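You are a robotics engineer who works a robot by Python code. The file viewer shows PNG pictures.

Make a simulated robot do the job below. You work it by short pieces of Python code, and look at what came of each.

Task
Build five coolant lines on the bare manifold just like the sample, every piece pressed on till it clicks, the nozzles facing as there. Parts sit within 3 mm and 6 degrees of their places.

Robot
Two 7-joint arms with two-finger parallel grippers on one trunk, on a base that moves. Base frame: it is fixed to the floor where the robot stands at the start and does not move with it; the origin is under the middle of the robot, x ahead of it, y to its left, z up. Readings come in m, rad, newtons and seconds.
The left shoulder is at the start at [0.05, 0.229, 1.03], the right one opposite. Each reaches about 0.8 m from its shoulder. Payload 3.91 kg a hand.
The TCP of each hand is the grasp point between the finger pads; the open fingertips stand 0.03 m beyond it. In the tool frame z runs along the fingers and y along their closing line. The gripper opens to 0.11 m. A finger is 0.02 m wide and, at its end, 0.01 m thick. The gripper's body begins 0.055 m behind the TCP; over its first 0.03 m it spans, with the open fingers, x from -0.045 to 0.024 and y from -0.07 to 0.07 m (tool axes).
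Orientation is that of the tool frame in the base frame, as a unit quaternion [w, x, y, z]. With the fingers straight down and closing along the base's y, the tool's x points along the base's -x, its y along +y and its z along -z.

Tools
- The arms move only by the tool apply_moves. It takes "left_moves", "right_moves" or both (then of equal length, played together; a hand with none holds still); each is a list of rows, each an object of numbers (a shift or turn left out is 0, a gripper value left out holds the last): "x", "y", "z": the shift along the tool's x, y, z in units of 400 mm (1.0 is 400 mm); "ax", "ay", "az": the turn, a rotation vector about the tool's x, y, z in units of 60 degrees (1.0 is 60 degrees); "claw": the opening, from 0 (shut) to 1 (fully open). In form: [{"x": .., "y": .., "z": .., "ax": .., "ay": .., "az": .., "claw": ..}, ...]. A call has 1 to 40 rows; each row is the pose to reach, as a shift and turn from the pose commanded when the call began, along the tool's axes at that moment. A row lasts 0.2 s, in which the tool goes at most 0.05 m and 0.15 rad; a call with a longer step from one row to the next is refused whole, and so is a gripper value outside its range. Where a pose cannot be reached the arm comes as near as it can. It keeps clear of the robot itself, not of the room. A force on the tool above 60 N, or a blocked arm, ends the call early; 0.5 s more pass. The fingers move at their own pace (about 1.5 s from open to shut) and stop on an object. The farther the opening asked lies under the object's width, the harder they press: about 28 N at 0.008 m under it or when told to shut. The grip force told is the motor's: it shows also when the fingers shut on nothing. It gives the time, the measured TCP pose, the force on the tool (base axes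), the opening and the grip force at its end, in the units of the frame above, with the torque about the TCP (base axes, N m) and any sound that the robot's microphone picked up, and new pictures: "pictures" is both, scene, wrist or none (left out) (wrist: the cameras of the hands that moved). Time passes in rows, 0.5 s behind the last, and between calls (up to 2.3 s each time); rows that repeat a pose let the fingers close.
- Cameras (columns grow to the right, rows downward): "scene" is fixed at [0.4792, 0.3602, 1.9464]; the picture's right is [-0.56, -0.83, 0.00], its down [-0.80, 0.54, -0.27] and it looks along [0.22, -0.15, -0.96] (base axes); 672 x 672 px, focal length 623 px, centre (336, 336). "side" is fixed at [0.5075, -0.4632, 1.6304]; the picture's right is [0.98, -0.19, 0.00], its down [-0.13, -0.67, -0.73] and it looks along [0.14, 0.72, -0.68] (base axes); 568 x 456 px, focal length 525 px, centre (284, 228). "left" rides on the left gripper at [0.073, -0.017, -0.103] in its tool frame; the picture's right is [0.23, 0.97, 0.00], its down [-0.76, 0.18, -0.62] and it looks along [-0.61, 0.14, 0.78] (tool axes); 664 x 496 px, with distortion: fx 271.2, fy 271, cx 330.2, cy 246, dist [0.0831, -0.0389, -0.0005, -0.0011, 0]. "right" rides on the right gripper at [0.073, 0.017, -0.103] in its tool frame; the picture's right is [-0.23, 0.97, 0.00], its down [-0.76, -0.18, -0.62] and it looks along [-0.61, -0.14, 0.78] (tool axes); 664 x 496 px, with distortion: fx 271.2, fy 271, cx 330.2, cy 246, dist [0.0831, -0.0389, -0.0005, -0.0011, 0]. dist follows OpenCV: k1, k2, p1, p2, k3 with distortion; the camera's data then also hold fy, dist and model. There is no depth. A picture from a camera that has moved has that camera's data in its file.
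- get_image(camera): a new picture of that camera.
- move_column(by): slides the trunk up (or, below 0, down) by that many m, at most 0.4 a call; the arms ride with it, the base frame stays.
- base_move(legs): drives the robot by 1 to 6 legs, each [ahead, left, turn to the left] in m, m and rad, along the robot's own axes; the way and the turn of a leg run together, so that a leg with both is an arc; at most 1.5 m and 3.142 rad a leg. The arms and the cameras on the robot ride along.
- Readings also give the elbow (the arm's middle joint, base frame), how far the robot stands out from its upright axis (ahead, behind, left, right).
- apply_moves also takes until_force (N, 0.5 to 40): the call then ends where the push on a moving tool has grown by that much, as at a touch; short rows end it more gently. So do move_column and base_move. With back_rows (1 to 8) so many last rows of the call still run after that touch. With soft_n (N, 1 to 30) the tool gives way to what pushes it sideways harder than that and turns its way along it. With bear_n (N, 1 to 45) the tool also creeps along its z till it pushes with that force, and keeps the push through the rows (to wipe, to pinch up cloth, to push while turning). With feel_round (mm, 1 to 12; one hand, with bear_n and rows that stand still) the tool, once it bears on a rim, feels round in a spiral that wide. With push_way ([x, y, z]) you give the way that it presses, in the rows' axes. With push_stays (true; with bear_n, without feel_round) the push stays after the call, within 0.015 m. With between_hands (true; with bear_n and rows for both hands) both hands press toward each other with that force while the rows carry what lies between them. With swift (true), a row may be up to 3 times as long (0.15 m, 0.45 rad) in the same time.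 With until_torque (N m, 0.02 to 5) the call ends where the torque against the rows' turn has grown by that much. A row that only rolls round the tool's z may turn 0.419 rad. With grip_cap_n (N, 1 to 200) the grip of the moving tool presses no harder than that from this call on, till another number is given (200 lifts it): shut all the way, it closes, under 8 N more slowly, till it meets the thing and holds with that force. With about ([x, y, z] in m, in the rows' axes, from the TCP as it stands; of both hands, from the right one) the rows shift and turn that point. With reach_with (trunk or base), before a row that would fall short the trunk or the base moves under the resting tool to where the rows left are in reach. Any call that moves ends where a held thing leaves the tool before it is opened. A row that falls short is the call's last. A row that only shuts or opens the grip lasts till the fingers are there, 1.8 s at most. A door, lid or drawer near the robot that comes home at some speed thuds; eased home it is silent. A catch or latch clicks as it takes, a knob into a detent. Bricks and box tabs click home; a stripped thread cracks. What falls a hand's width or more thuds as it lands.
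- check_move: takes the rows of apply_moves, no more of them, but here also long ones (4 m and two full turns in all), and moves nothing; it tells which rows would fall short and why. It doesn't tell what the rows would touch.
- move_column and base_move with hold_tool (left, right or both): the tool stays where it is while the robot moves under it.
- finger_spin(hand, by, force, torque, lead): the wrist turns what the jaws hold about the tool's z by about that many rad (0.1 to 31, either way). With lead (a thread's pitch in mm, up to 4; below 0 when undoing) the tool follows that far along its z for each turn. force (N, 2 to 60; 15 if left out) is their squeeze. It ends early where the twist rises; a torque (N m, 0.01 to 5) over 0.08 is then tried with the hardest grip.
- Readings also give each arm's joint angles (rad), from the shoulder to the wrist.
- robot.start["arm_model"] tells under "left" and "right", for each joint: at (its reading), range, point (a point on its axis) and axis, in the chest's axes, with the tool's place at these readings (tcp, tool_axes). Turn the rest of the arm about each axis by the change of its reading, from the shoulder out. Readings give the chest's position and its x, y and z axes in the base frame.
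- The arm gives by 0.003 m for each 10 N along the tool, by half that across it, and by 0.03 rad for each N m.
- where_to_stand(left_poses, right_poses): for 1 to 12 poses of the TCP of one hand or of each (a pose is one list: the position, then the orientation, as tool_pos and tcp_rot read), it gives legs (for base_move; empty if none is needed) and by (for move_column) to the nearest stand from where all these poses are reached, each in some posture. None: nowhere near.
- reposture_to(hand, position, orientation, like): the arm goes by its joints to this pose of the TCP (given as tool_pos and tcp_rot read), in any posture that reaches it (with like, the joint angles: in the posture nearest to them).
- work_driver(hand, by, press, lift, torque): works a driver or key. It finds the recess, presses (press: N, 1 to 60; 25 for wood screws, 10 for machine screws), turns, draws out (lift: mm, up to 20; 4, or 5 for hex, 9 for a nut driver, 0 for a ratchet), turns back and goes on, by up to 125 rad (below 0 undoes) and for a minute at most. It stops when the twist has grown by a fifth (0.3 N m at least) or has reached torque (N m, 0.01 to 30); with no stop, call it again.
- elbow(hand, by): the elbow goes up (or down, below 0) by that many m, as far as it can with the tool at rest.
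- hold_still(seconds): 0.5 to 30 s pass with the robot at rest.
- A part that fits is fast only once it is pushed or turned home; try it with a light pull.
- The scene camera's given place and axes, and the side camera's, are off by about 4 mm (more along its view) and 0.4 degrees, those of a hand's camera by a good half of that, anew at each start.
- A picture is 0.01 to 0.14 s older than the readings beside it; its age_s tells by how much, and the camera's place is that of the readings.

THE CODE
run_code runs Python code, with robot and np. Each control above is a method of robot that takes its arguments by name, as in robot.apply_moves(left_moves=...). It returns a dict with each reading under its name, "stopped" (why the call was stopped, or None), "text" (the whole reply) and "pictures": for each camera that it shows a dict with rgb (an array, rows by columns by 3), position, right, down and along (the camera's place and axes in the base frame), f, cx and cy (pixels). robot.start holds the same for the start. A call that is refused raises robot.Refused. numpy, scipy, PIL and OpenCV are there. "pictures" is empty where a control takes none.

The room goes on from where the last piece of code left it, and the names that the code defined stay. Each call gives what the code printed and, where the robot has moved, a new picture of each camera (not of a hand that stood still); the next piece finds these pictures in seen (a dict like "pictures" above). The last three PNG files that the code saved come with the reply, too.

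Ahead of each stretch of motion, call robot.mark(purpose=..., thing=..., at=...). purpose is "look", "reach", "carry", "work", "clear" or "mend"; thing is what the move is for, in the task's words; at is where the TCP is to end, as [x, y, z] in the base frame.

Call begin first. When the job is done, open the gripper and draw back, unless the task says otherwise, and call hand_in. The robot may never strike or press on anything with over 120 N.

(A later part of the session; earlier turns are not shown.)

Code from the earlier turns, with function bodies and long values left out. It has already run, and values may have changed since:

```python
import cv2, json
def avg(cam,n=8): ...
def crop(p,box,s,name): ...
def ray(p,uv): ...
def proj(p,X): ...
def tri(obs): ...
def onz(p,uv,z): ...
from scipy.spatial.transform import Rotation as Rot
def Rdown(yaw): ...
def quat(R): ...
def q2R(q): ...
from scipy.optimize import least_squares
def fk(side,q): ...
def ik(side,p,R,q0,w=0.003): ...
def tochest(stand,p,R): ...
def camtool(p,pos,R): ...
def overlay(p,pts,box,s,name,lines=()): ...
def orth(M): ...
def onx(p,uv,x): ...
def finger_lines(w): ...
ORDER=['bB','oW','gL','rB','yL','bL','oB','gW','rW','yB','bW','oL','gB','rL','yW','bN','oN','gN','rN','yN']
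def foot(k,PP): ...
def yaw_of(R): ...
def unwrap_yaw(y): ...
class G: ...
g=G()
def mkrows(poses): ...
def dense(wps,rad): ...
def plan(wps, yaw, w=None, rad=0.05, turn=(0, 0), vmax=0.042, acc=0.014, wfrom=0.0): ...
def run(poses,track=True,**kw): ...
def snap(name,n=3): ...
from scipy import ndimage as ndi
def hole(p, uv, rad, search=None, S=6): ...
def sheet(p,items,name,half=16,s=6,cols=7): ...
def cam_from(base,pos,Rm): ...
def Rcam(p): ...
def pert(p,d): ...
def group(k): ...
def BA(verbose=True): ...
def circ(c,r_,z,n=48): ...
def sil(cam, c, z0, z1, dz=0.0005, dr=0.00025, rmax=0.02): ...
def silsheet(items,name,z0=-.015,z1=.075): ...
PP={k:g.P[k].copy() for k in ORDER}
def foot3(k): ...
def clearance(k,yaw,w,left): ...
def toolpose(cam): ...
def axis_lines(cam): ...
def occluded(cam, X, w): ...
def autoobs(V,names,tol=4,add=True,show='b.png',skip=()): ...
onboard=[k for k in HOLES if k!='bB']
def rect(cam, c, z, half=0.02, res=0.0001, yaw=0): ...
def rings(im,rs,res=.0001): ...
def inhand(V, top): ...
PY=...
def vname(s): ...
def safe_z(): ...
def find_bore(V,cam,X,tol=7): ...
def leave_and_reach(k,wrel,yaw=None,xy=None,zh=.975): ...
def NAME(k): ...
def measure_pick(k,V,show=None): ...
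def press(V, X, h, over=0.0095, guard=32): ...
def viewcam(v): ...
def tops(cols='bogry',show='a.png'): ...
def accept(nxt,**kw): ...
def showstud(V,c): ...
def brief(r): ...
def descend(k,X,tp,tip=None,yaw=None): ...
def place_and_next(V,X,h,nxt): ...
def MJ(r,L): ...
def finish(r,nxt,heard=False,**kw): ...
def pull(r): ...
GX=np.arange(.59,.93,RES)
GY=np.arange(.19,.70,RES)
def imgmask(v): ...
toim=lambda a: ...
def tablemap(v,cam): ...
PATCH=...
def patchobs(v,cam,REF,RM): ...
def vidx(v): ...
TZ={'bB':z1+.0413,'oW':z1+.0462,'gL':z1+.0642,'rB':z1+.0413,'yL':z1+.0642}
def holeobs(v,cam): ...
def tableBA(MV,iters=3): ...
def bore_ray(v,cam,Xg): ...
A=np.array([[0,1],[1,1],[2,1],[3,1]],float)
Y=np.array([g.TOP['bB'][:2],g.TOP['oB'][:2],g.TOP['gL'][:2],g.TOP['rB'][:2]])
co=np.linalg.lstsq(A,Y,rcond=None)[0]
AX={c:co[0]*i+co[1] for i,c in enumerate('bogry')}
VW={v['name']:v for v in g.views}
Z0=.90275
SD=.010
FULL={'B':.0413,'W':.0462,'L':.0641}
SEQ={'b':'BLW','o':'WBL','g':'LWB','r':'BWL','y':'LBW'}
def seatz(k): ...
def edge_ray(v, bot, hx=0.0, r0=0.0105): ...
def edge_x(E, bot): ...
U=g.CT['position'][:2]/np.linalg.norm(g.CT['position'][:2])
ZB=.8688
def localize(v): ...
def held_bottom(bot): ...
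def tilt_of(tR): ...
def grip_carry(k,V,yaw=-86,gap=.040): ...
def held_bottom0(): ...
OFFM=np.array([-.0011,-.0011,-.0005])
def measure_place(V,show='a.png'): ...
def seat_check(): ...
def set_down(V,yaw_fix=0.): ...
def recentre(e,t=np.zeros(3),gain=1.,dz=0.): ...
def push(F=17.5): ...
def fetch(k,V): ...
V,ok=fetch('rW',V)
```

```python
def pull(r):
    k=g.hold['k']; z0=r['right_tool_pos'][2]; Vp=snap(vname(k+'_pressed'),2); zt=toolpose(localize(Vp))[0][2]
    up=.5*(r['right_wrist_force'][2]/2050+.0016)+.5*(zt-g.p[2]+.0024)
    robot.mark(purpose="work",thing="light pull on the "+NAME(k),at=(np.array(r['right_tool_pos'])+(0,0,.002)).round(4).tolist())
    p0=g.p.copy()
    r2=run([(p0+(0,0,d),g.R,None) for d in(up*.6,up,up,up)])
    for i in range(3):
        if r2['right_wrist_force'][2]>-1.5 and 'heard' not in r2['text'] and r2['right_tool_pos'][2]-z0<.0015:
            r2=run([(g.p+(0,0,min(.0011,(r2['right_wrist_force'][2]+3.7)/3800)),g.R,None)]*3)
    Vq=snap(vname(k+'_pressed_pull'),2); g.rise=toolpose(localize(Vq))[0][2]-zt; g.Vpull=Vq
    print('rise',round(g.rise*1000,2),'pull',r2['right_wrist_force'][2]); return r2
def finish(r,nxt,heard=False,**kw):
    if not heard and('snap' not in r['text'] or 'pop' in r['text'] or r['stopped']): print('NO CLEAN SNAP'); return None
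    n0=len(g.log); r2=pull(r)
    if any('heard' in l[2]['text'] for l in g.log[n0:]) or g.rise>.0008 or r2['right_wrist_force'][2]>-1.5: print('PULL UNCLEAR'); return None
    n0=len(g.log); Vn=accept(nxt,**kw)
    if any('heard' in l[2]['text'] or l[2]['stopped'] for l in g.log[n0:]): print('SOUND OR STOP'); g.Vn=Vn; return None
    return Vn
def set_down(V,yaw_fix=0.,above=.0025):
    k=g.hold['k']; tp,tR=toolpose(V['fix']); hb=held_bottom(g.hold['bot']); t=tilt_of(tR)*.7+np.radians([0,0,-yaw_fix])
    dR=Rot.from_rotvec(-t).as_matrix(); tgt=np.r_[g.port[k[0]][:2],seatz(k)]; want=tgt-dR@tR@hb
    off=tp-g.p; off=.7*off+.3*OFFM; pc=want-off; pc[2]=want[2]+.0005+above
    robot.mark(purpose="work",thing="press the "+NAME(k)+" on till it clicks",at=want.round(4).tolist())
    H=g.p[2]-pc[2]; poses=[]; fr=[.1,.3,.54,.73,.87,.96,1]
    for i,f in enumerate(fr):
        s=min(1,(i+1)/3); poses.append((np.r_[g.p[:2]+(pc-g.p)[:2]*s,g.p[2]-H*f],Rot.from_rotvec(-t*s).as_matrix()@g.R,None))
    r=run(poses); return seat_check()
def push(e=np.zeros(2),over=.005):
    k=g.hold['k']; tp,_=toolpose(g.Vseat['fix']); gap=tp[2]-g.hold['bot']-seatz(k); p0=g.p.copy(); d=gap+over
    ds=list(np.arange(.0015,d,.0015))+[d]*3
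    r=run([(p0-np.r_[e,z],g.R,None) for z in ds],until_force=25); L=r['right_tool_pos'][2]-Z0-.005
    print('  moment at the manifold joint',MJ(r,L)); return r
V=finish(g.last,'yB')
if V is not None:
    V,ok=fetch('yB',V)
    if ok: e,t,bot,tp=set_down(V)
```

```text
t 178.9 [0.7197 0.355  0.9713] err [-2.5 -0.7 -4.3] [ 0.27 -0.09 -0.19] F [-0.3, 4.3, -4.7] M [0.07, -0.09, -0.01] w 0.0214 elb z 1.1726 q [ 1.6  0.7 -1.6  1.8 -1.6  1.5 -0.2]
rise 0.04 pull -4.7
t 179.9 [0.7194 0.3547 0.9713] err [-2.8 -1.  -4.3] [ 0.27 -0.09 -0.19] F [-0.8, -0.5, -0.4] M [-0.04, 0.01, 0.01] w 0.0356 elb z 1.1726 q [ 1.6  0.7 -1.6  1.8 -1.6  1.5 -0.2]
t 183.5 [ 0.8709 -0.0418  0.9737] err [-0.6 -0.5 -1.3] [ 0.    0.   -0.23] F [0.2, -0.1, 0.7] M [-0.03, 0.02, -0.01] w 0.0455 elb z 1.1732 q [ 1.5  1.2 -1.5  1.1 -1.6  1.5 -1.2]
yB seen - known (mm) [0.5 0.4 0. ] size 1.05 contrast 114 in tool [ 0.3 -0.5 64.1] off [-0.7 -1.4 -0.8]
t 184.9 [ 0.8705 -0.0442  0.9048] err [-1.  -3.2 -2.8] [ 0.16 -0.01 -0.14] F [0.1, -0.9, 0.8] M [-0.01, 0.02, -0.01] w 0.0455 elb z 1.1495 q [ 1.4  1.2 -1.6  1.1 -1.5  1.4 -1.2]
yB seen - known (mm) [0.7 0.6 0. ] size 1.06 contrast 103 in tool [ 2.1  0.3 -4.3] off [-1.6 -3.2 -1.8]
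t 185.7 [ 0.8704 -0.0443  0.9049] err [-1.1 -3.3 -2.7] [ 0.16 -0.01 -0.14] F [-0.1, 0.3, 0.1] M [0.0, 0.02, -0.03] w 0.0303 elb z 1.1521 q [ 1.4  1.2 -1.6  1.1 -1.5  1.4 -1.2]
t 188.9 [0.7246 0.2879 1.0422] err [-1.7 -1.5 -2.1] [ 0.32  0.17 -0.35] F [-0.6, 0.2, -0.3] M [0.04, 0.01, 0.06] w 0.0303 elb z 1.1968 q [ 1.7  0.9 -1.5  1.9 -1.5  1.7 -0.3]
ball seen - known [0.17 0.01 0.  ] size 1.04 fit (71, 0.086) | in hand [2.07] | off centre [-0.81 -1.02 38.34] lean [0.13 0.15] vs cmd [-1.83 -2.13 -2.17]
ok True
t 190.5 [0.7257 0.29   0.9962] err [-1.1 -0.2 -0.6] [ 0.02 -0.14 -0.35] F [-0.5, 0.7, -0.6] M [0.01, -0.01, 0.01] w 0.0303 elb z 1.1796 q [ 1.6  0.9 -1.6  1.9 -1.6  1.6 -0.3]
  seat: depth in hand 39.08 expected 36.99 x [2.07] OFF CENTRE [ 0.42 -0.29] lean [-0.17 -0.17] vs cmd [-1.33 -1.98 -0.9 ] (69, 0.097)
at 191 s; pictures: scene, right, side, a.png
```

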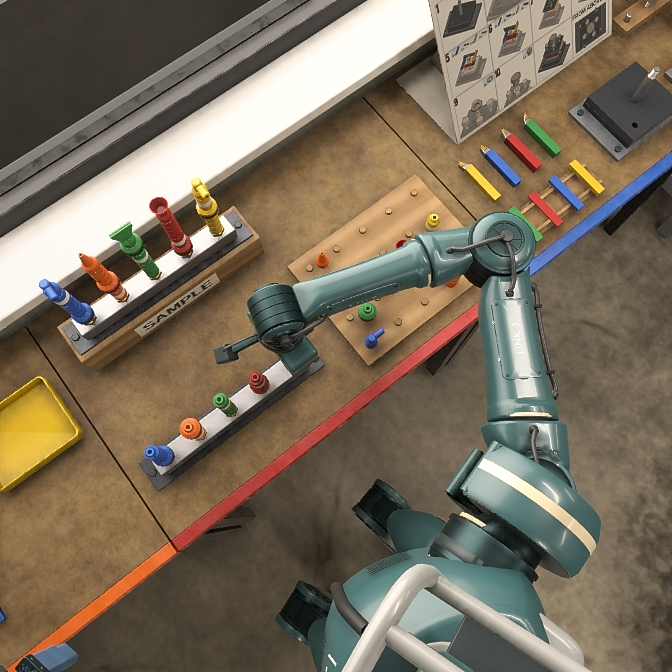

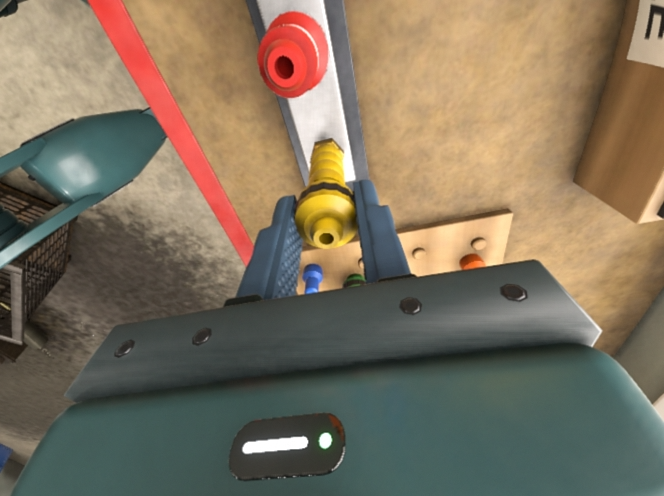

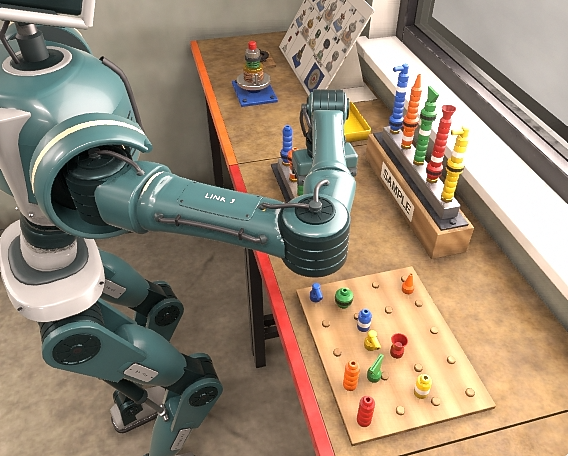

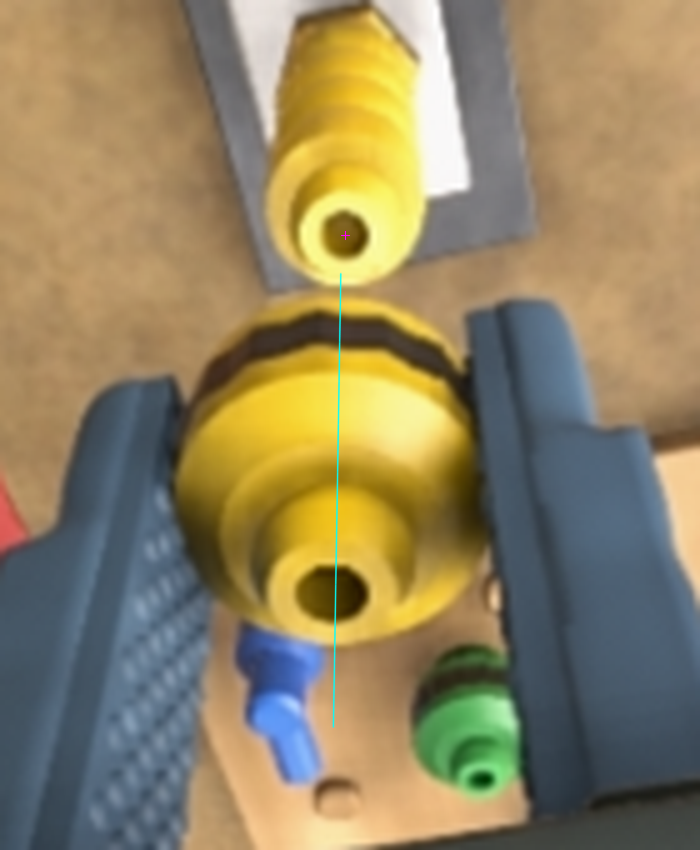

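```python
r=push(np.array([.0004,-.0001]))
V=finish(r,'bW')
if V is not None:
    tops(show='b.png')
    V,ok=fetch('bW',V)
    if ok: e,t,bot,tp=set_down(V)
```

```text
t 192.1 [0.7255 0.288  0.9938] err [-0.9 -2.3  4.1] [ 0.18  0.03 -0.35] F [-3.4, -2.1, 10.6] M [-0.03, 0.2, 0.0] w 0.0303 elb z 1.1768 q [ 1.6  0.9 -1.6  1.9 -1.6  1.6 -0.3]
  >> heard: snap
  moment at the manifold joint [ 0.15 -0.09]
t 193.0 [0.7256 0.2879 0.9938] err [-0.8 -2.4 -2.7] [ 0.18  0.03 -0.19] F [-2.6, -0.8, -2.4] M [0.07, 0.12, -0.04] w 0.0303 elb z 1.1768 q [ 1.6  0.9 -1.6  1.9 -1.6  1.6 -0.3]
rise 0.01 pull -2.4
t 193.6 [0.7262 0.2888 0.9958] err [-0.2 -1.5 -0.7] [ 0.09  0.1  -0.19] F [0.2, -0.4, 0.2] M [0.02, 0.01, -0.03] w 0.0456 elb z 1.1778 q [ 1.6  0.9 -1.6  1.9 -1.6  1.6 -0.3]
t 196.4 [0.7519 0.0698 0.9742] err [-1.9 -1.3 -0.8] [ 0.08 -0.24 -0.11] F [-0.4, 0.0, 0.2] M [0.01, 0.0, 0.0] w 0.0354 elb z 1.1714 q [ 1.6  1.5 -1.6  1.9 -1.6  1.5 -0.8]
b [708.3 546.2 998.7] vs expected [0.2 0.4 0.5] 0.2
o [712.8 482.4 980.6] vs expected [0.4 0.4 0.4] 0.5
g [ 716.6  418.8 1006. ] vs expected [-0.1  0.6  2.9] 0.6
r [720.9 354.9 980.1] vs expected [-0.1  0.6 -0.2] 0.0
y [725.2 290.9 997.6] vs expected [ 0.   0.4 -0.5] 0.0
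bW seen - known (mm) [ 0.5 -0.   0. ] size 1.06 contrast 151 in tool [-0.3  0.9 59.2] off [-2.2 -1.1 -0.8]
t 197.7 [0.7529 0.0703 0.9073] err [-1.9 -0.5 -1.1] [ 0.08 -0.08 -0.11] F [-0.8, -0.1, 0.2] M [-0.03, -0.01, 0.0] w 0.0354 elb z 1.1618 q [ 1.4  1.4 -1.7  1.8 -1.7  1.4 -0.8]
bW seen - known (mm) [0.6 0.4 0. ] size 1.05 contrast 91 in tool [ 0.1  0.4 -7.3] off [-2.4 -0.7 -0.7]
t 198.5 [0.7529 0.0704 0.9072] err [-1.9 -0.4 -1.2] [ 0.08 -0.08 -0.11] F [0.0, 0.5, -0.2] M [0.0, -0.02, 0.0] w 0.0216 elb z 1.1618 q [ 1.4  1.4 -1.7  1.8 -1.7  1.4 -0.8]
t 202.6 [0.7069 0.546  1.0746] err [-2.2 -1.  -3. ] [ 0.08 -0.08 -0.27] F [-0.1, -0.1, -0.6] M [-0.02, -0.03, -0.03] w 0.0213 elb z 1.2236 q [ 1.7  0.1 -1.5  1.2 -1.4  1.7 -0.2]
ball seen - known [-0.04  0.04  0.  ] size 1.02 fit (112, 0.07) | in hand [-0.13 -0.14 -0.04] | off centre [-0.23 -0.88 37.83] lean [ 0.07 -0.07] vs cmd [-1.37 -2.1  -2.67]
ok True
t 204.3 [0.7072 0.5459 1.0292] err [-2.  -1.7 -0.9] [ 0.13 -0.12 -0.27] F [-0.2, -0.5, -0.3] M [-0.02, 0.02, -0.02] w 0.0213 elb z 1.2006 q [ 1.7  0.1 -1.6  1.3 -1.5  1.6 -0.1]
  seat: depth in hand 40.76 expected 38.94 x [-0.13 -0.14 -0.04] OFF CENTRE [ 0.72 -0.31] lean [ 0.02 -0.01] vs cmd [-0.56 -2.11 -1.18] (98, 0.084)
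at 204 s; pictures: scene, right, side, b.png, a.png
```

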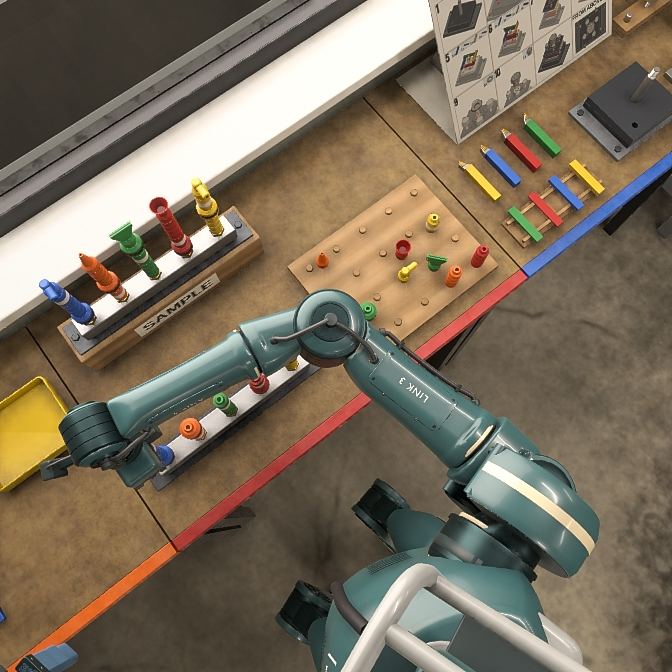

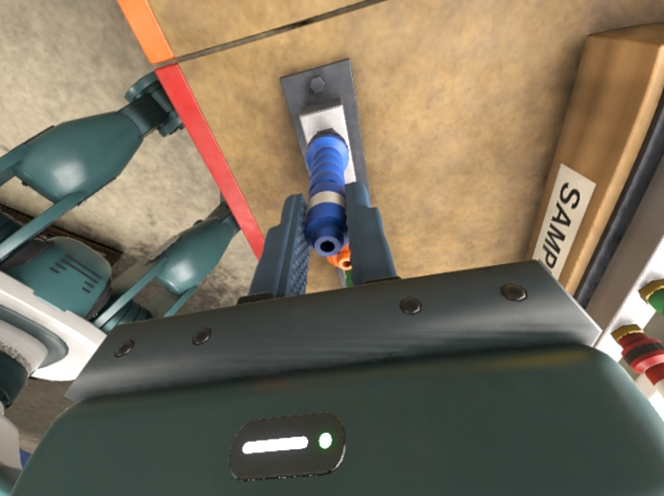

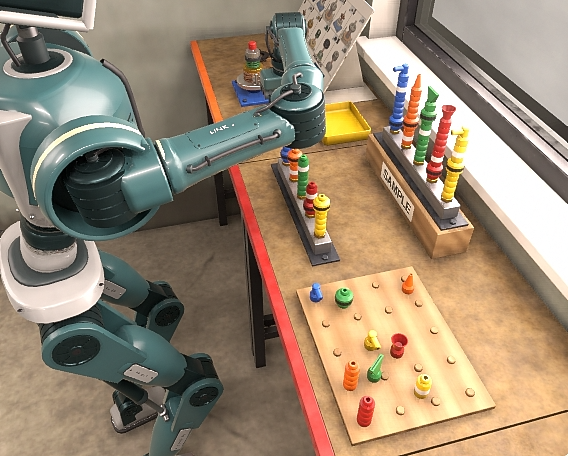

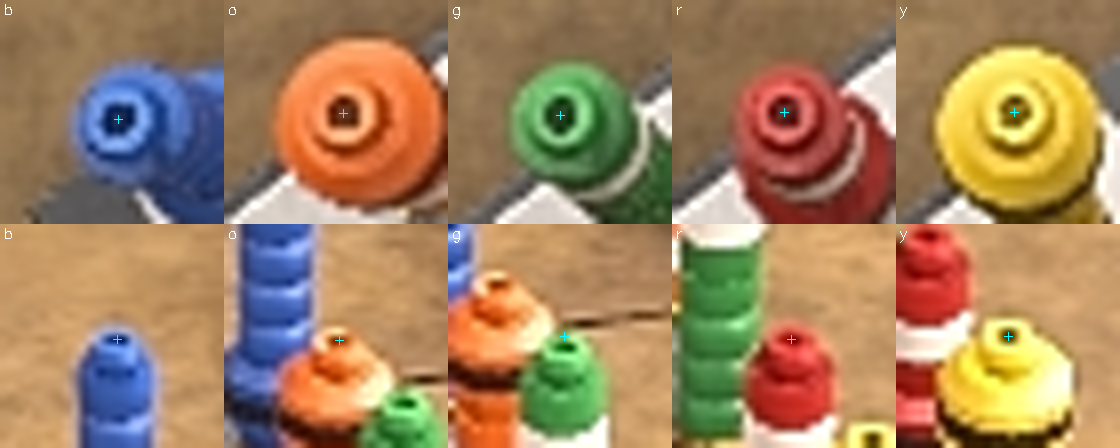

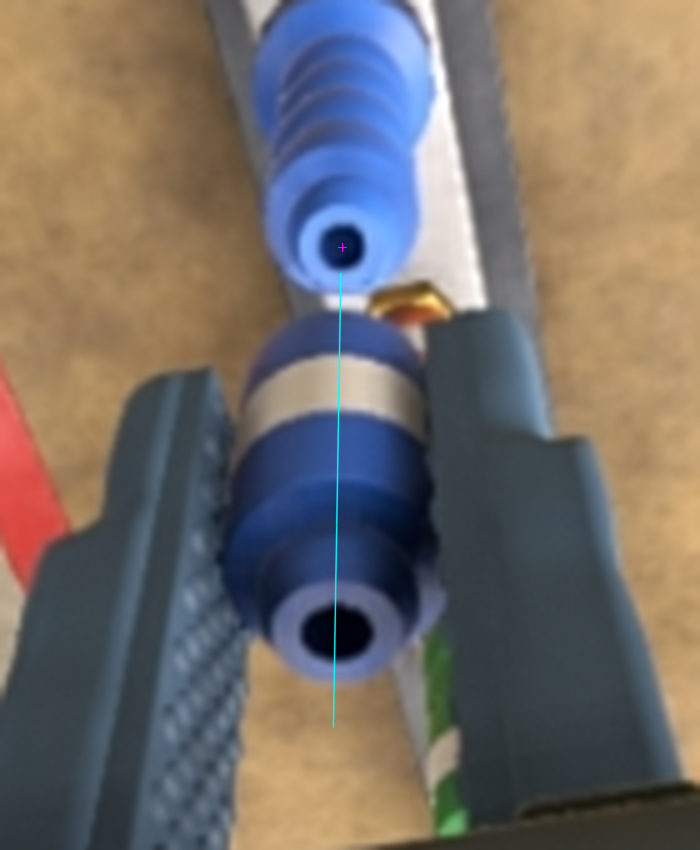

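```python
def settle_and_push(e,tol=.0004,n=3):
    for i in range(n):
        if np.linalg.norm(e)<tol: break
        tp,_=toolpose(g.Vseat['fix']); gap=tp[2]-g.hold['bot']-seatz(g.hold['k'])
        e,t,bot,tp=recentre(e,gain=1.1,dz=-max(0,min(.0004,gap-.0014)))
        if 'heard' in g.last['text']: return g.last
    if np.linalg.norm(e)>.00055: print('NOT CENTRED'); return None
    return push(e*.7)
r=settle_and_push(e)
```

```text
t 204.8 [0.7089 0.5453 1.0287] err [ 0.5 -2.7 -1. ] [ 0.13 -0.12 -0.27] F [-0.1, 0.5, -0.4] M [0.01, -0.03, 0.02] w 0.0213 elb z 1.2001 q [ 1.7  0.1 -1.6  1.3 -1.5  1.6 -0.1]
  seat: depth in hand 40.69 expected 38.94 x [-0.13 -0.14 -0.04] OFF CENTRE [0.04 0.07] lean [ 0.03 -0.03] vs cmd [-0.46 -2.09 -0.86] (98, 0.083)
t 206.4 [0.7087 0.5468 1.0262] err [ 0.3 -1.1  3.3] [ 0.14 -0.29 -0.35] F [0.7, -0.2, 10.3] M [-0.06, -0.04, -0.07] w 0.0215 elb z 1.1994 q [ 1.7  0.1 -1.6  1.3 -1.5  1.6 -0.1]
  >> heard: snap
  moment at the manifold joint [-0.04  0.04]
at 206 s; pictures: scene, side
```

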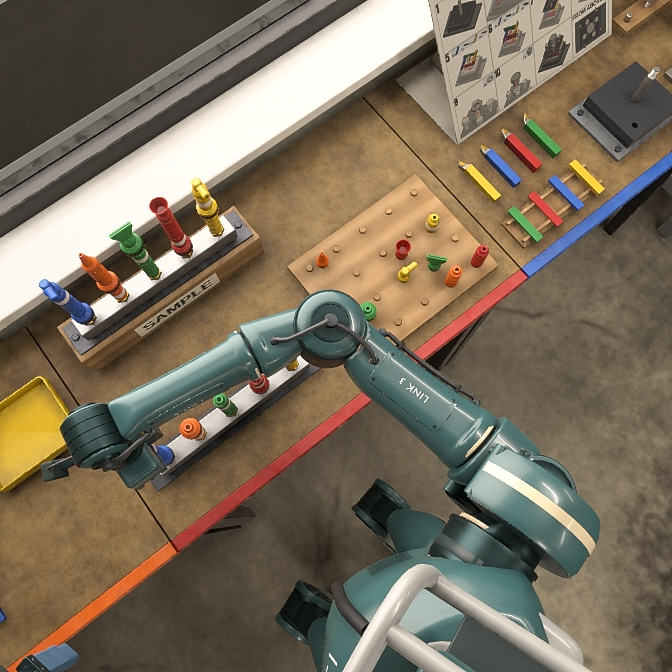

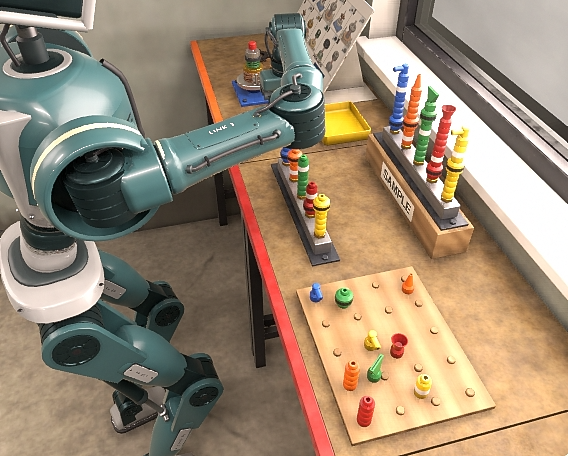

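```python
def safe_z(): return max(max(g.height.values())+.023,.955)+.03
def cycle(r,nxt):
    V=finish(r,nxt)
    if V is None: return None
    V,ok=fetch(nxt,V); g.V=V
    if not ok: return None
    e,t,bot,tp=set_down(V)
    if 'heard' in g.last['text']: return g.last
    return settle_and_push(e)
r=cycle(r,'oL')
```

```text
t 207.3 [0.709  0.547  1.0262] err [ 0.6 -0.9 -3.3] [ 0.21 -0.04 -0.6 ] F [-0.4, 0.4, -5.6] M [0.02, -0.02, -0.15] w 0.0215 elb z 1.1991 q [ 1.7  0.1 -1.6  1.3 -1.5  1.6 -0.1]
rise 0.04 pull -5.6
t 208.3 [0.7091 0.547  1.0264] err [ 0.7 -0.9 -3.1] [ 0.21 -0.04 -0.6 ] F [-0.4, 0.1, -0.5] M [0.0, -0.01, -0.03] w 0.0354 elb z 1.1991 q [ 1.7  0.1 -1.6  1.3 -1.5  1.6 -0.1]
t 212.7 [ 0.6958 -0.0362  0.9744] err [-2.7 -0.9 -0.6] [ 0.03 -0.23  0.02] F [-0.3, 0.0, 0.1] M [0.06, 0.01, -0.01] w 0.0354 elb z 1.1633 q [ 1.6  1.8 -1.7  1.9 -1.6  1.6  0.1]
oL seen - known (mm) [-0.4 -0.2  0. ] size 1.07 contrast 77 in tool [ 1.1  1.3 41.7] off [-3.5 -0.6 -0.4]
t 214.1 [ 0.6973 -0.0375  0.9181] err [-2.2 -1.4 -1.3] [ 0.03 -0.23  0.02] F [0.6, -1.2, 0.0] M [0.0, 0.01, -0.01] w 0.0354 elb z 1.1669 q [ 1.6  1.8 -1.8  1.9 -1.6  1.4  0.1]
oL seen - known (mm) [-0.2 -1.4  0. ] size 1.12 contrast 75 in tool [ -0.2   0.8 -14.4] off [-2.7 -1.2 -0.9]
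t 214.8 [ 0.6972 -0.0375  0.918 ] err [-2.3 -1.4 -1.4] [ 0.03 -0.23  0.02] F [-0.2, 0.8, 0.2] M [0.03, 0.0, 0.01] w 0.0212 elb z 1.1693 q [ 1.6  1.8 -1.8  1.9 -1.6  1.4  0.1]
t 219.0 [0.7115 0.481  1.0686] err [-1.9 -1.8 -1.8] [ 0.08 -0.08 -0.19] F [0.2, 0.0, -0.8] M [-0.01, 0.01, -0.01] w 0.0212 elb z 1.2169 q [ 1.7  0.3 -1.5  1.5 -1.4  1.7 -0.1]
ball seen - known [0.04 0.03 0.  ] size 1.02 fit (121, 0.079) | in hand [0.06 0.24 0.54] | off centre [ 0.6  -1.52 38.87] lean [-0.19 -0.16] vs cmd [-0.63 -2.63 -1.63]
ok True
t 220.8 [0.7125 0.4818 1.0217] err [-0.5 -2.  -1.2] [-0.15  0.21 -0.27] F [0.3, 0.6, 0.1] M [0.0, 0.05, -0.02] w 0.0212 elb z 1.1918 q [ 1.7  0.3 -1.6  1.5 -1.5  1.6 -0.1]
  seat: depth in hand 52.05 expected 49.65 x [0.06 0.24 0.54] OFF CENTRE [-0.45  0.49] lean [-0.06  0.08] vs cmd [-1.11 -1.68 -0.6 ] (103, 0.092)
t 221.2 [0.7124 0.4809 1.0207] err [-1.1 -2.3 -1.8] [ 0.01  0.38 -0.27] F [0.0, 0.5, -0.9] M [0.01, -0.04, 0.0] w 0.0212 elb z 1.196 q [ 1.7  0.3 -1.6  1.5 -1.5  1.6 -0.1]
  seat: depth in hand 50.76 expected 49.65 x [0.06 0.24 0.54] OFF CENTRE [ 0.16 -0.06] lean [0.07 0.23] vs cmd [-0.87 -1.8  -1.49] (101, 0.073)
t 222.8 [0.7112 0.4811 1.0197] err [-2.2 -2.2  3.3] [-0.15  0.21 -0.27] F [-1.0, -1.7, 8.3] M [-0.12, 0.04, 0.0] w 0.0212 elb z 1.1936 q [ 1.7  0.3 -1.6  1.5 -1.5  1.6 -0.1]
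  >> heard: snap
  moment at the manifold joint [ 0.07 -0.07]
at 223 s; pictures: scene, right, side, a.png
```

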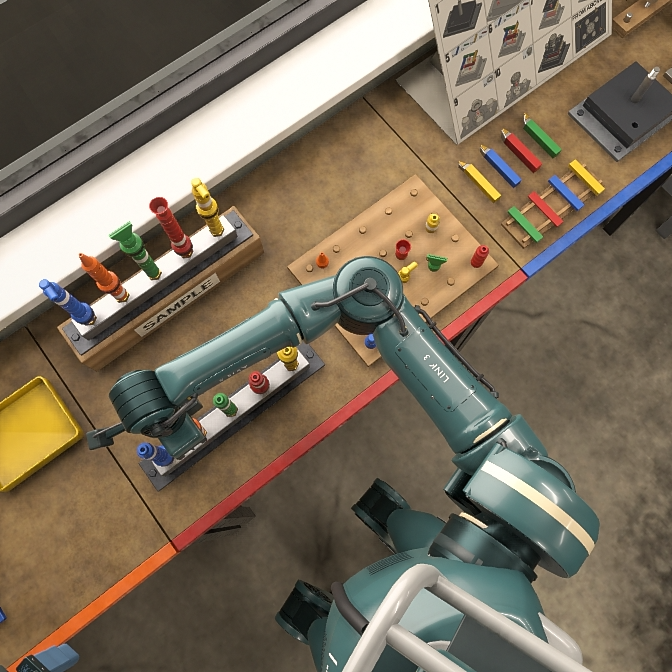

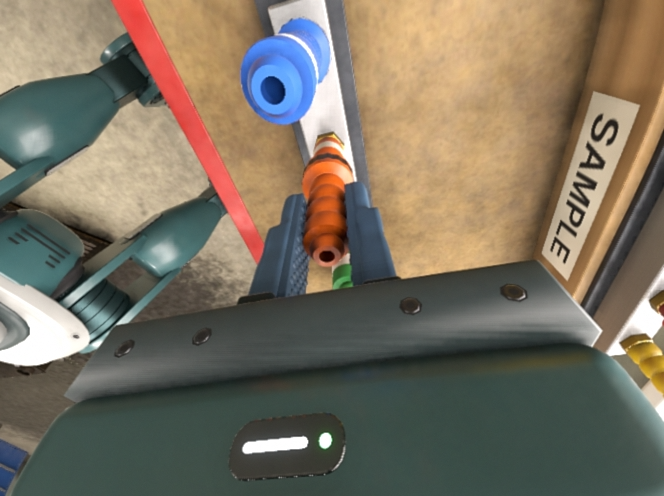

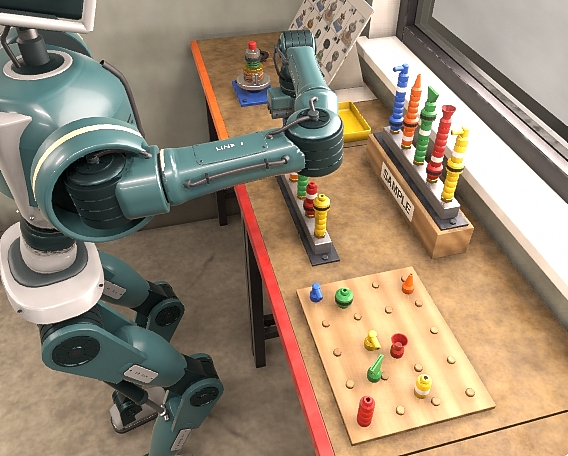

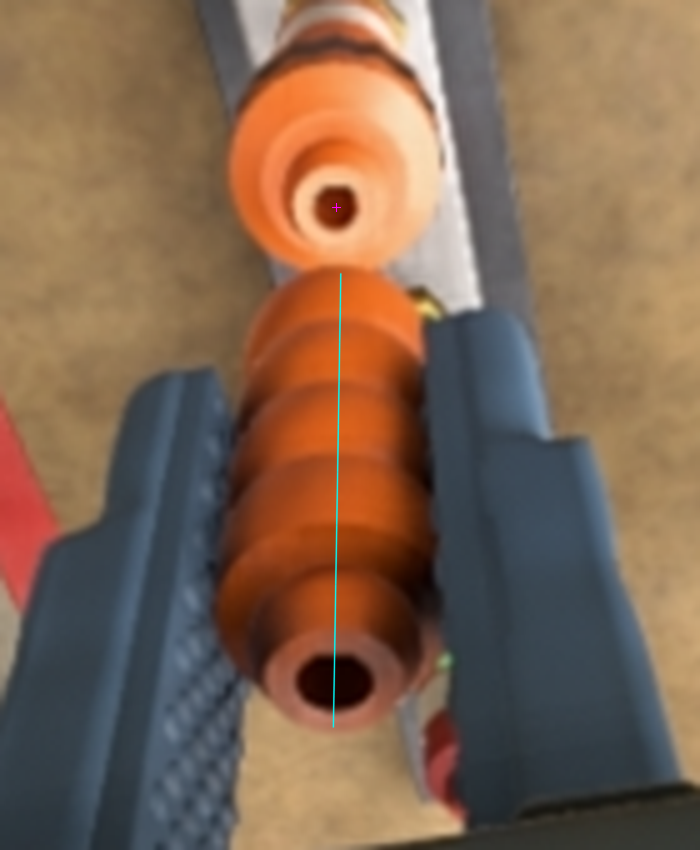

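```python
def pull(r):
    k=g.hold['k']; z0=r['right_tool_pos'][2]; Vp=snap(vname(k+'_pressed'),2); zt=toolpose(localize(Vp))[0][2]
    up=.5*(r['right_wrist_force'][2]/2200+.0014)+.5*(zt-g.p[2]+.0023)
    robot.mark(purpose="work",thing="light pull on the "+NAME(k),at=(np.array(r['right_tool_pos'])+(0,0,.002)).round(4).tolist())
    p0=g.p.copy()
    r2=run([(p0+(0,0,d),g.R,None) for d in(up*.6,up,up,up)])
    for i in range(3):
        if r2['right_wrist_force'][2]>-1.5 and 'heard' not in r2['text'] and r2['right_tool_pos'][2]-z0<.0018:
            r2=run([(g.p+(0,0,min(.0011,(r2['right_wrist_force'][2]+3.7)/3800)),g.R,None)]*3)
    Vq=snap(vname(k+'_pressed_pull'),2); g.rise=toolpose(localize(Vq))[0][2]-zt; g.Vpull=Vq
    print('rise',round(g.rise*1000,2),'pull',r2['right_wrist_force'][2]); return r2
left=[k for k in ORDER if k not in g.done and k!='oL']
print([(y,round(clearance('gB',y,.045,left)*1000)) for y in range(-170,-20,10)])
PY['gB']=-160
r=cycle(r,'gB')
```

```text
[(-170, 20), (-160, 15), (-150, 10), (-140, 7), (-130, 6), (-120, 3), (-110, 3), (-100, 3), (-90, 4), (-80, 2), (-70, 3), (-60, 7), (-50, 14), (-40, 20), (-30, 25)]
t 223.7 [0.7113 0.4809 1.0197] err [-2.1 -2.4 -1.9] [ 0.02  0.22 -0.27] F [-0.6, -0.6, -1.9] M [0.03, 0.0, -0.03] w 0.0212 elb z 1.1922 q [ 1.7  0.3 -1.6  1.5 -1.5  1.6 -0.1]
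rise 0.02 pull -1.9
t 224.3 [0.7124 0.4825 1.0203] err [-1.  -0.8 -1.3] [ 0.02  0.22 -0.27] F [-0.6, 0.9, 0.5] M [0.0, 0.02, 0.03] w 0.0354 elb z 1.1929 q [ 1.7  0.3 -1.6  1.5 -1.5  1.6 -0.1]
t 228.0 [0.7328 0.1282 0.9732] err [ 0.  -0.2 -1.8] [0.09 0.13 0.04] F [-0.1, 0.0, -0.7] M [0.01, 0.02, -0.02] w 0.045 elb z 1.1674 q [ 1.6  1.4 -1.6  2.  -1.6  1.6  0.6]
gB seen - known (mm) [0.5 0.  0. ] size 1.08 contrast 114 in tool [-0.1  1.2 64.2] off [-1.3 -0.3 -0.7]
t 229.5 [0.733  0.1257 0.906 ] err [-0.2 -1.8 -1.6] [0.09 0.13 0.04] F [0.1, -0.6, 0.0] M [-0.05, -0.02, -0.05] w 0.045 elb z 1.1581 q [ 1.4  1.4 -1.6  2.  -1.7  1.4  0.6]
gB seen - known (mm) [ 0.5 -0.7  0. ] size 1.09 contrast 79 in tool [-0.2 -1.2 -3.5] off [-1.  -2.3 -1. ]
t 230.0 [0.7332 0.1255 0.906 ] err [ 0.  -2.  -1.6] [-0.02  0.11 -0.19] F [0.5, -0.4, -0.2] M [0.01, -0.02, 0.03] w 0.0303 elb z 1.1603 q [ 1.4  1.4 -1.6  2.  -1.7  1.4  0.6]
t 233.5 [0.7162 0.4189 1.0811] err [-1.4 -0.6 -0.2] [ 0.09 -0.24 -0.03] F [0.5, 0.0, -0.1] M [0.0, 0.01, 0.0] w 0.0303 elb z 1.2196 q [ 1.7  0.5 -1.5  1.7 -1.4  1.7 -0.1]
ball seen - known [0.22 0.09 0.  ] size 1.02 fit (121, 0.072) | in hand [-0.21] | off centre [ 0.6  -0.51 39.96] lean [ 0.16 -0.26] vs cmd [-0.67 -1.76 -0.54]
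ok True
t 235.2 [0.7168 0.4186 1.0325] err [-0.4 -1.3 -1.3] [-0.21 -0.19 -0.11] F [-0.8, 0.0, -0.1] M [0.01, 0.01, 0.02] w 0.0303 elb z 1.1956 q [ 1.7  0.5 -1.5  1.7 -1.5  1.7 -0.1]
  seat: depth in hand 39.39 expected 37.77 x [-0.21] OFF CENTRE [-0.41 -0.1 ] lean [-0.3   0.04] vs cmd [-1.13 -1.43 -1.38] (115, 0.078)
t 235.7 [0.7168 0.4186 1.0327] err [-0.9 -1.4 -0.9] [-0.13 -0.11 -0.19] F [-0.3, -0.3, -0.3] M [0.03, -0.01, -0.02] w 0.0303 elb z 1.1956 q [ 1.7  0.5 -1.5  1.7 -1.5  1.7 -0.1]
  seat: depth in hand 39.59 expected 37.77 x [-0.21] OFF CENTRE [-0.51 -0.17] lean [-0.26 -0.  ] vs cmd [-1.71 -1.63 -0.96] (115, 0.074)
t 236.2 [0.7171 0.4192 1.0333] err [-1.1 -1.   0.1] [-0.13 -0.11 -0.19] F [-0.6, -0.1, -0.2] M [0.0, 0.03, 0.0] w 0.0303 elb z 1.1956 q [ 1.7  0.5 -1.5  1.7 -1.5  1.7 -0.1]
  seat: depth in hand 39.76 expected 37.77 x [-0.21] OFF CENTRE [0.88 0.01] lean [-0.29  0.09] vs cmd [-0.83 -1.62 -0.38] (113, 0.079)
t 236.7 [0.7168 0.4182 1.0314] err [-0.5 -2.  -1.4] [-0.13 -0.11 -0.11] F [0.6, 1.2, 0.3] M [-0.01, -0.01, 0.0] w 0.0303 elb z 1.1956 q [ 1.7  0.5 -1.5  1.7 -1.5  1.7 -0.1]
  seat: depth in hand 38.59 expected 37.77 x [-0.21] OFF CENTRE [-0.49 -0.22] lean [-0.28 -0.  ] vs cmd [-1.29 -1.86 -1.16] (114, 0.075)
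t 238.1 [0.7162 0.4184 1.0291] err [-1.4 -2.   2.1] [-0.13 -0.27 -0.27] F [1.0, -0.3, 7.7] M [-0.04, -0.02, -0.02] w 0.0303 elb z 1.1938 q [ 1.7  0.5 -1.5  1.7 -1.5  1.6 -0.1]
  >> heard: snap
  moment at the manifold joint [-0.   0.1]
at 238 s; pictures: scene, right, side, a.png
```

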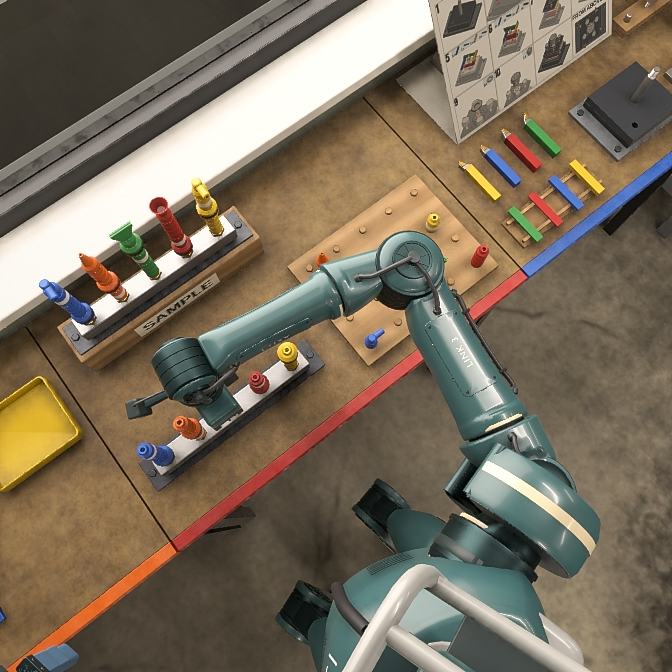

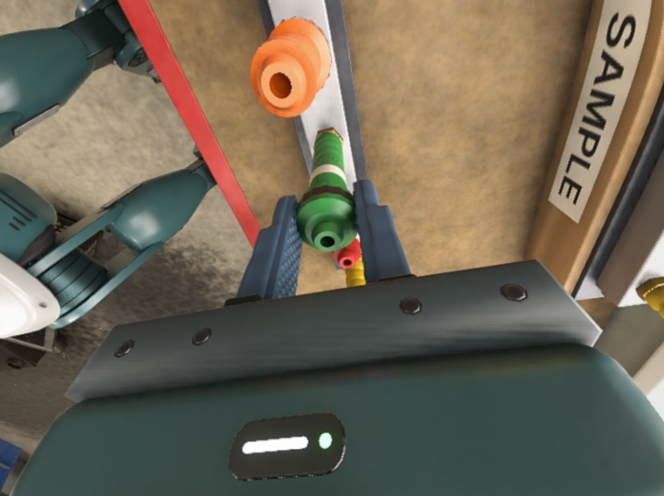

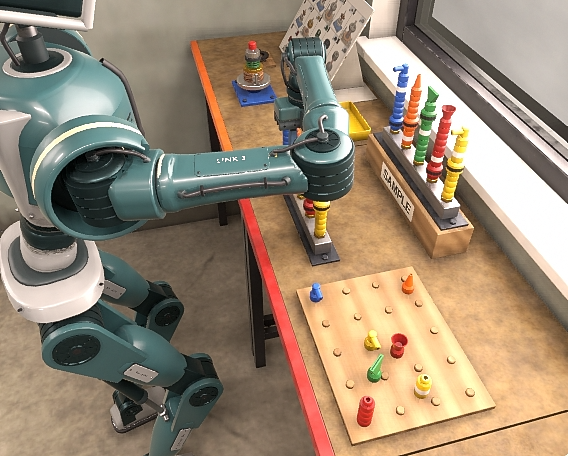

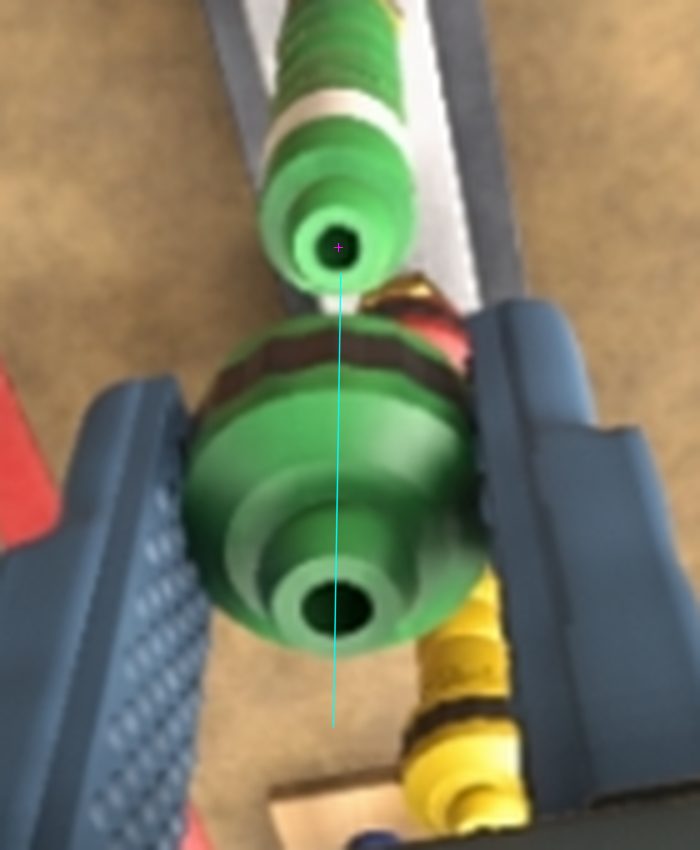

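```python
def settle_and_push(e,tol=.00056,n=3):
    for i in range(n):
        if np.linalg.norm(e)<tol: break
        tp,_=toolpose(g.Vseat['fix']); gap=tp[2]-g.hold['bot']-seatz(g.hold['k'])
        e,t,bot,tp=recentre(e,gain=.95,dz=-max(0,min(.0004,gap-.0016)))
        if 'heard' in g.last['text']: return g.last
    if np.linalg.norm(e)>.00062: print('NOT CENTRED'); return None
    return push(e*.7,over=.0055)
OFFM=np.array([-.0010,-.0017,-.0008])
r=cycle(r,'rL')
```

```text
t 239.0 [0.7164 0.4184 1.0291] err [-1.2 -2.  -3.2] [-0.21 -0.19 -0.27] F [-0.5, -0.4, -2.1] M [0.06, -0.02, -0.03] w 0.0303 elb z 1.1938 q [ 1.7  0.5 -1.5  1.7 -1.5  1.7 -0.1]
rise 0.02 pull -2.1
t 239.6 [0.7169 0.4185 1.0306] err [-0.7 -1.9 -1.7] [-0.21 -0.19 -0.27] F [-0.1, -0.4, 1.1] M [-0.01, -0.01, 0.0] w 0.0453 elb z 1.1973 q [ 1.7  0.5 -1.5  1.7 -1.5  1.7 -0.1]
t 243.6 [ 0.6994 -0.0991  0.9742] err [-3.1 -1.4 -0.8] [-0.01 -0.16 -0.23] F [-0.3, 0.9, -0.3] M [0.02, 0.01, 0.03] w 0.0354 elb z 1.1651 q [ 1.6  1.8 -1.6  1.8 -1.6  1.6 -1.2]
rL seen - known (mm) [0.7 0.6 0. ] size 1.06 contrast 140 in tool [ 0.9  1.9 41. ] off [-3.  -1.3 -1.1]
t 245.1 [ 0.7039 -0.0985  0.9177] err [-0.3 -1.1 -1.7] [-0.18 -0.15 -0.23] F [0.4, 1.2, -0.3] M [0.01, 0.01, -0.02] w 0.0354 elb z 1.1655 q [ 1.6  1.8 -1.8  1.7 -1.6  1.4 -1.2]
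rL seen - known (mm) [0.4 0.2 0. ] size 1.07 contrast 71 in tool [ -0.7  -1.5 -14.3] off [-1.3 -1.1 -0.8]
t 245.6 [ 0.7034 -0.0985  0.9177] err [-0.8 -1.1 -1.7] [-0.09 -0.07 -0.23] F [-0.3, 0.1, 0.0] M [0.02, 0.02, -0.01] w 0.0213 elb z 1.1674 q [ 1.6  1.8 -1.8  1.7 -1.6  1.4 -1.2]
t 249.4 [0.7216 0.3542 1.0701] err [-0.1 -2.5 -0.7] [-0.08  0.08 -0.44] F [-0.3, -0.4, -1.1] M [0.03, -0.02, 0.01] w 0.0214 elb z 1.2081 q [ 1.7  0.7 -1.5  1.8 -1.4  1.7 -0.2]
ball seen - known [0.16 0.16 0.  ] size 1.02 fit (101, 0.078) | in hand [-0.64 -0.68 -0.8 ] | off centre [ 0.45 -1.61 39.95] lean [-0.03  0.01] vs cmd [-0.54 -3.25 -0.85]
ok True
t 251.1 [0.7204 0.3565 1.0214] err [-1.  -1.4 -1.6] [-0.26  0.08 -0.44] F [-0.3, -1.8, 0.8] M [-0.04, 0.0, -0.06] w 0.0214 elb z 1.187 q [ 1.6  0.7 -1.5  1.8 -1.5  1.7 -0.2]
  seat: depth in hand 51.43 expected 49.79 x [-0.64 -0.68 -0.8 ] OFF CENTRE [0.15 0.77] lean [-0.09 -0.03] vs cmd [-0.55 -1.94 -1.36] (90, 0.073)
t 251.6 [0.719  0.3561 1.0213] err [-2.3 -1.  -1.7] [ 0.06  0.09 -0.44] F [0.3, -0.6, -0.5] M [-0.01, 0.0, 0.02] w 0.0214 elb z 1.1842 q [ 1.6  0.7 -1.5  1.8 -1.5  1.7 -0.2]
  seat: depth in hand 51.32 expected 49.79 x [-0.64 -0.68 -0.8 ] OFF CENTRE [-0.49  0.05] lean [ 0.07 -0.08] vs cmd [-1.1  -2.07 -1.43] (92, 0.09)
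t 253.2 [0.7198 0.3555 1.0192] err [-1.8 -1.6  3.2] [-0.01 -0.16 -0.35] F [0.1, -1.3, 10.8] M [-0.02, 0.02, 0.02] w 0.0214 elb z 1.1826 q [ 1.6  0.7 -1.5  1.8 -1.5  1.6 -0.2]
  >> heard: snap
  moment at the manifold joint [0.12 0.03]
at 253 s; pictures: scene, right, side, a.png
```

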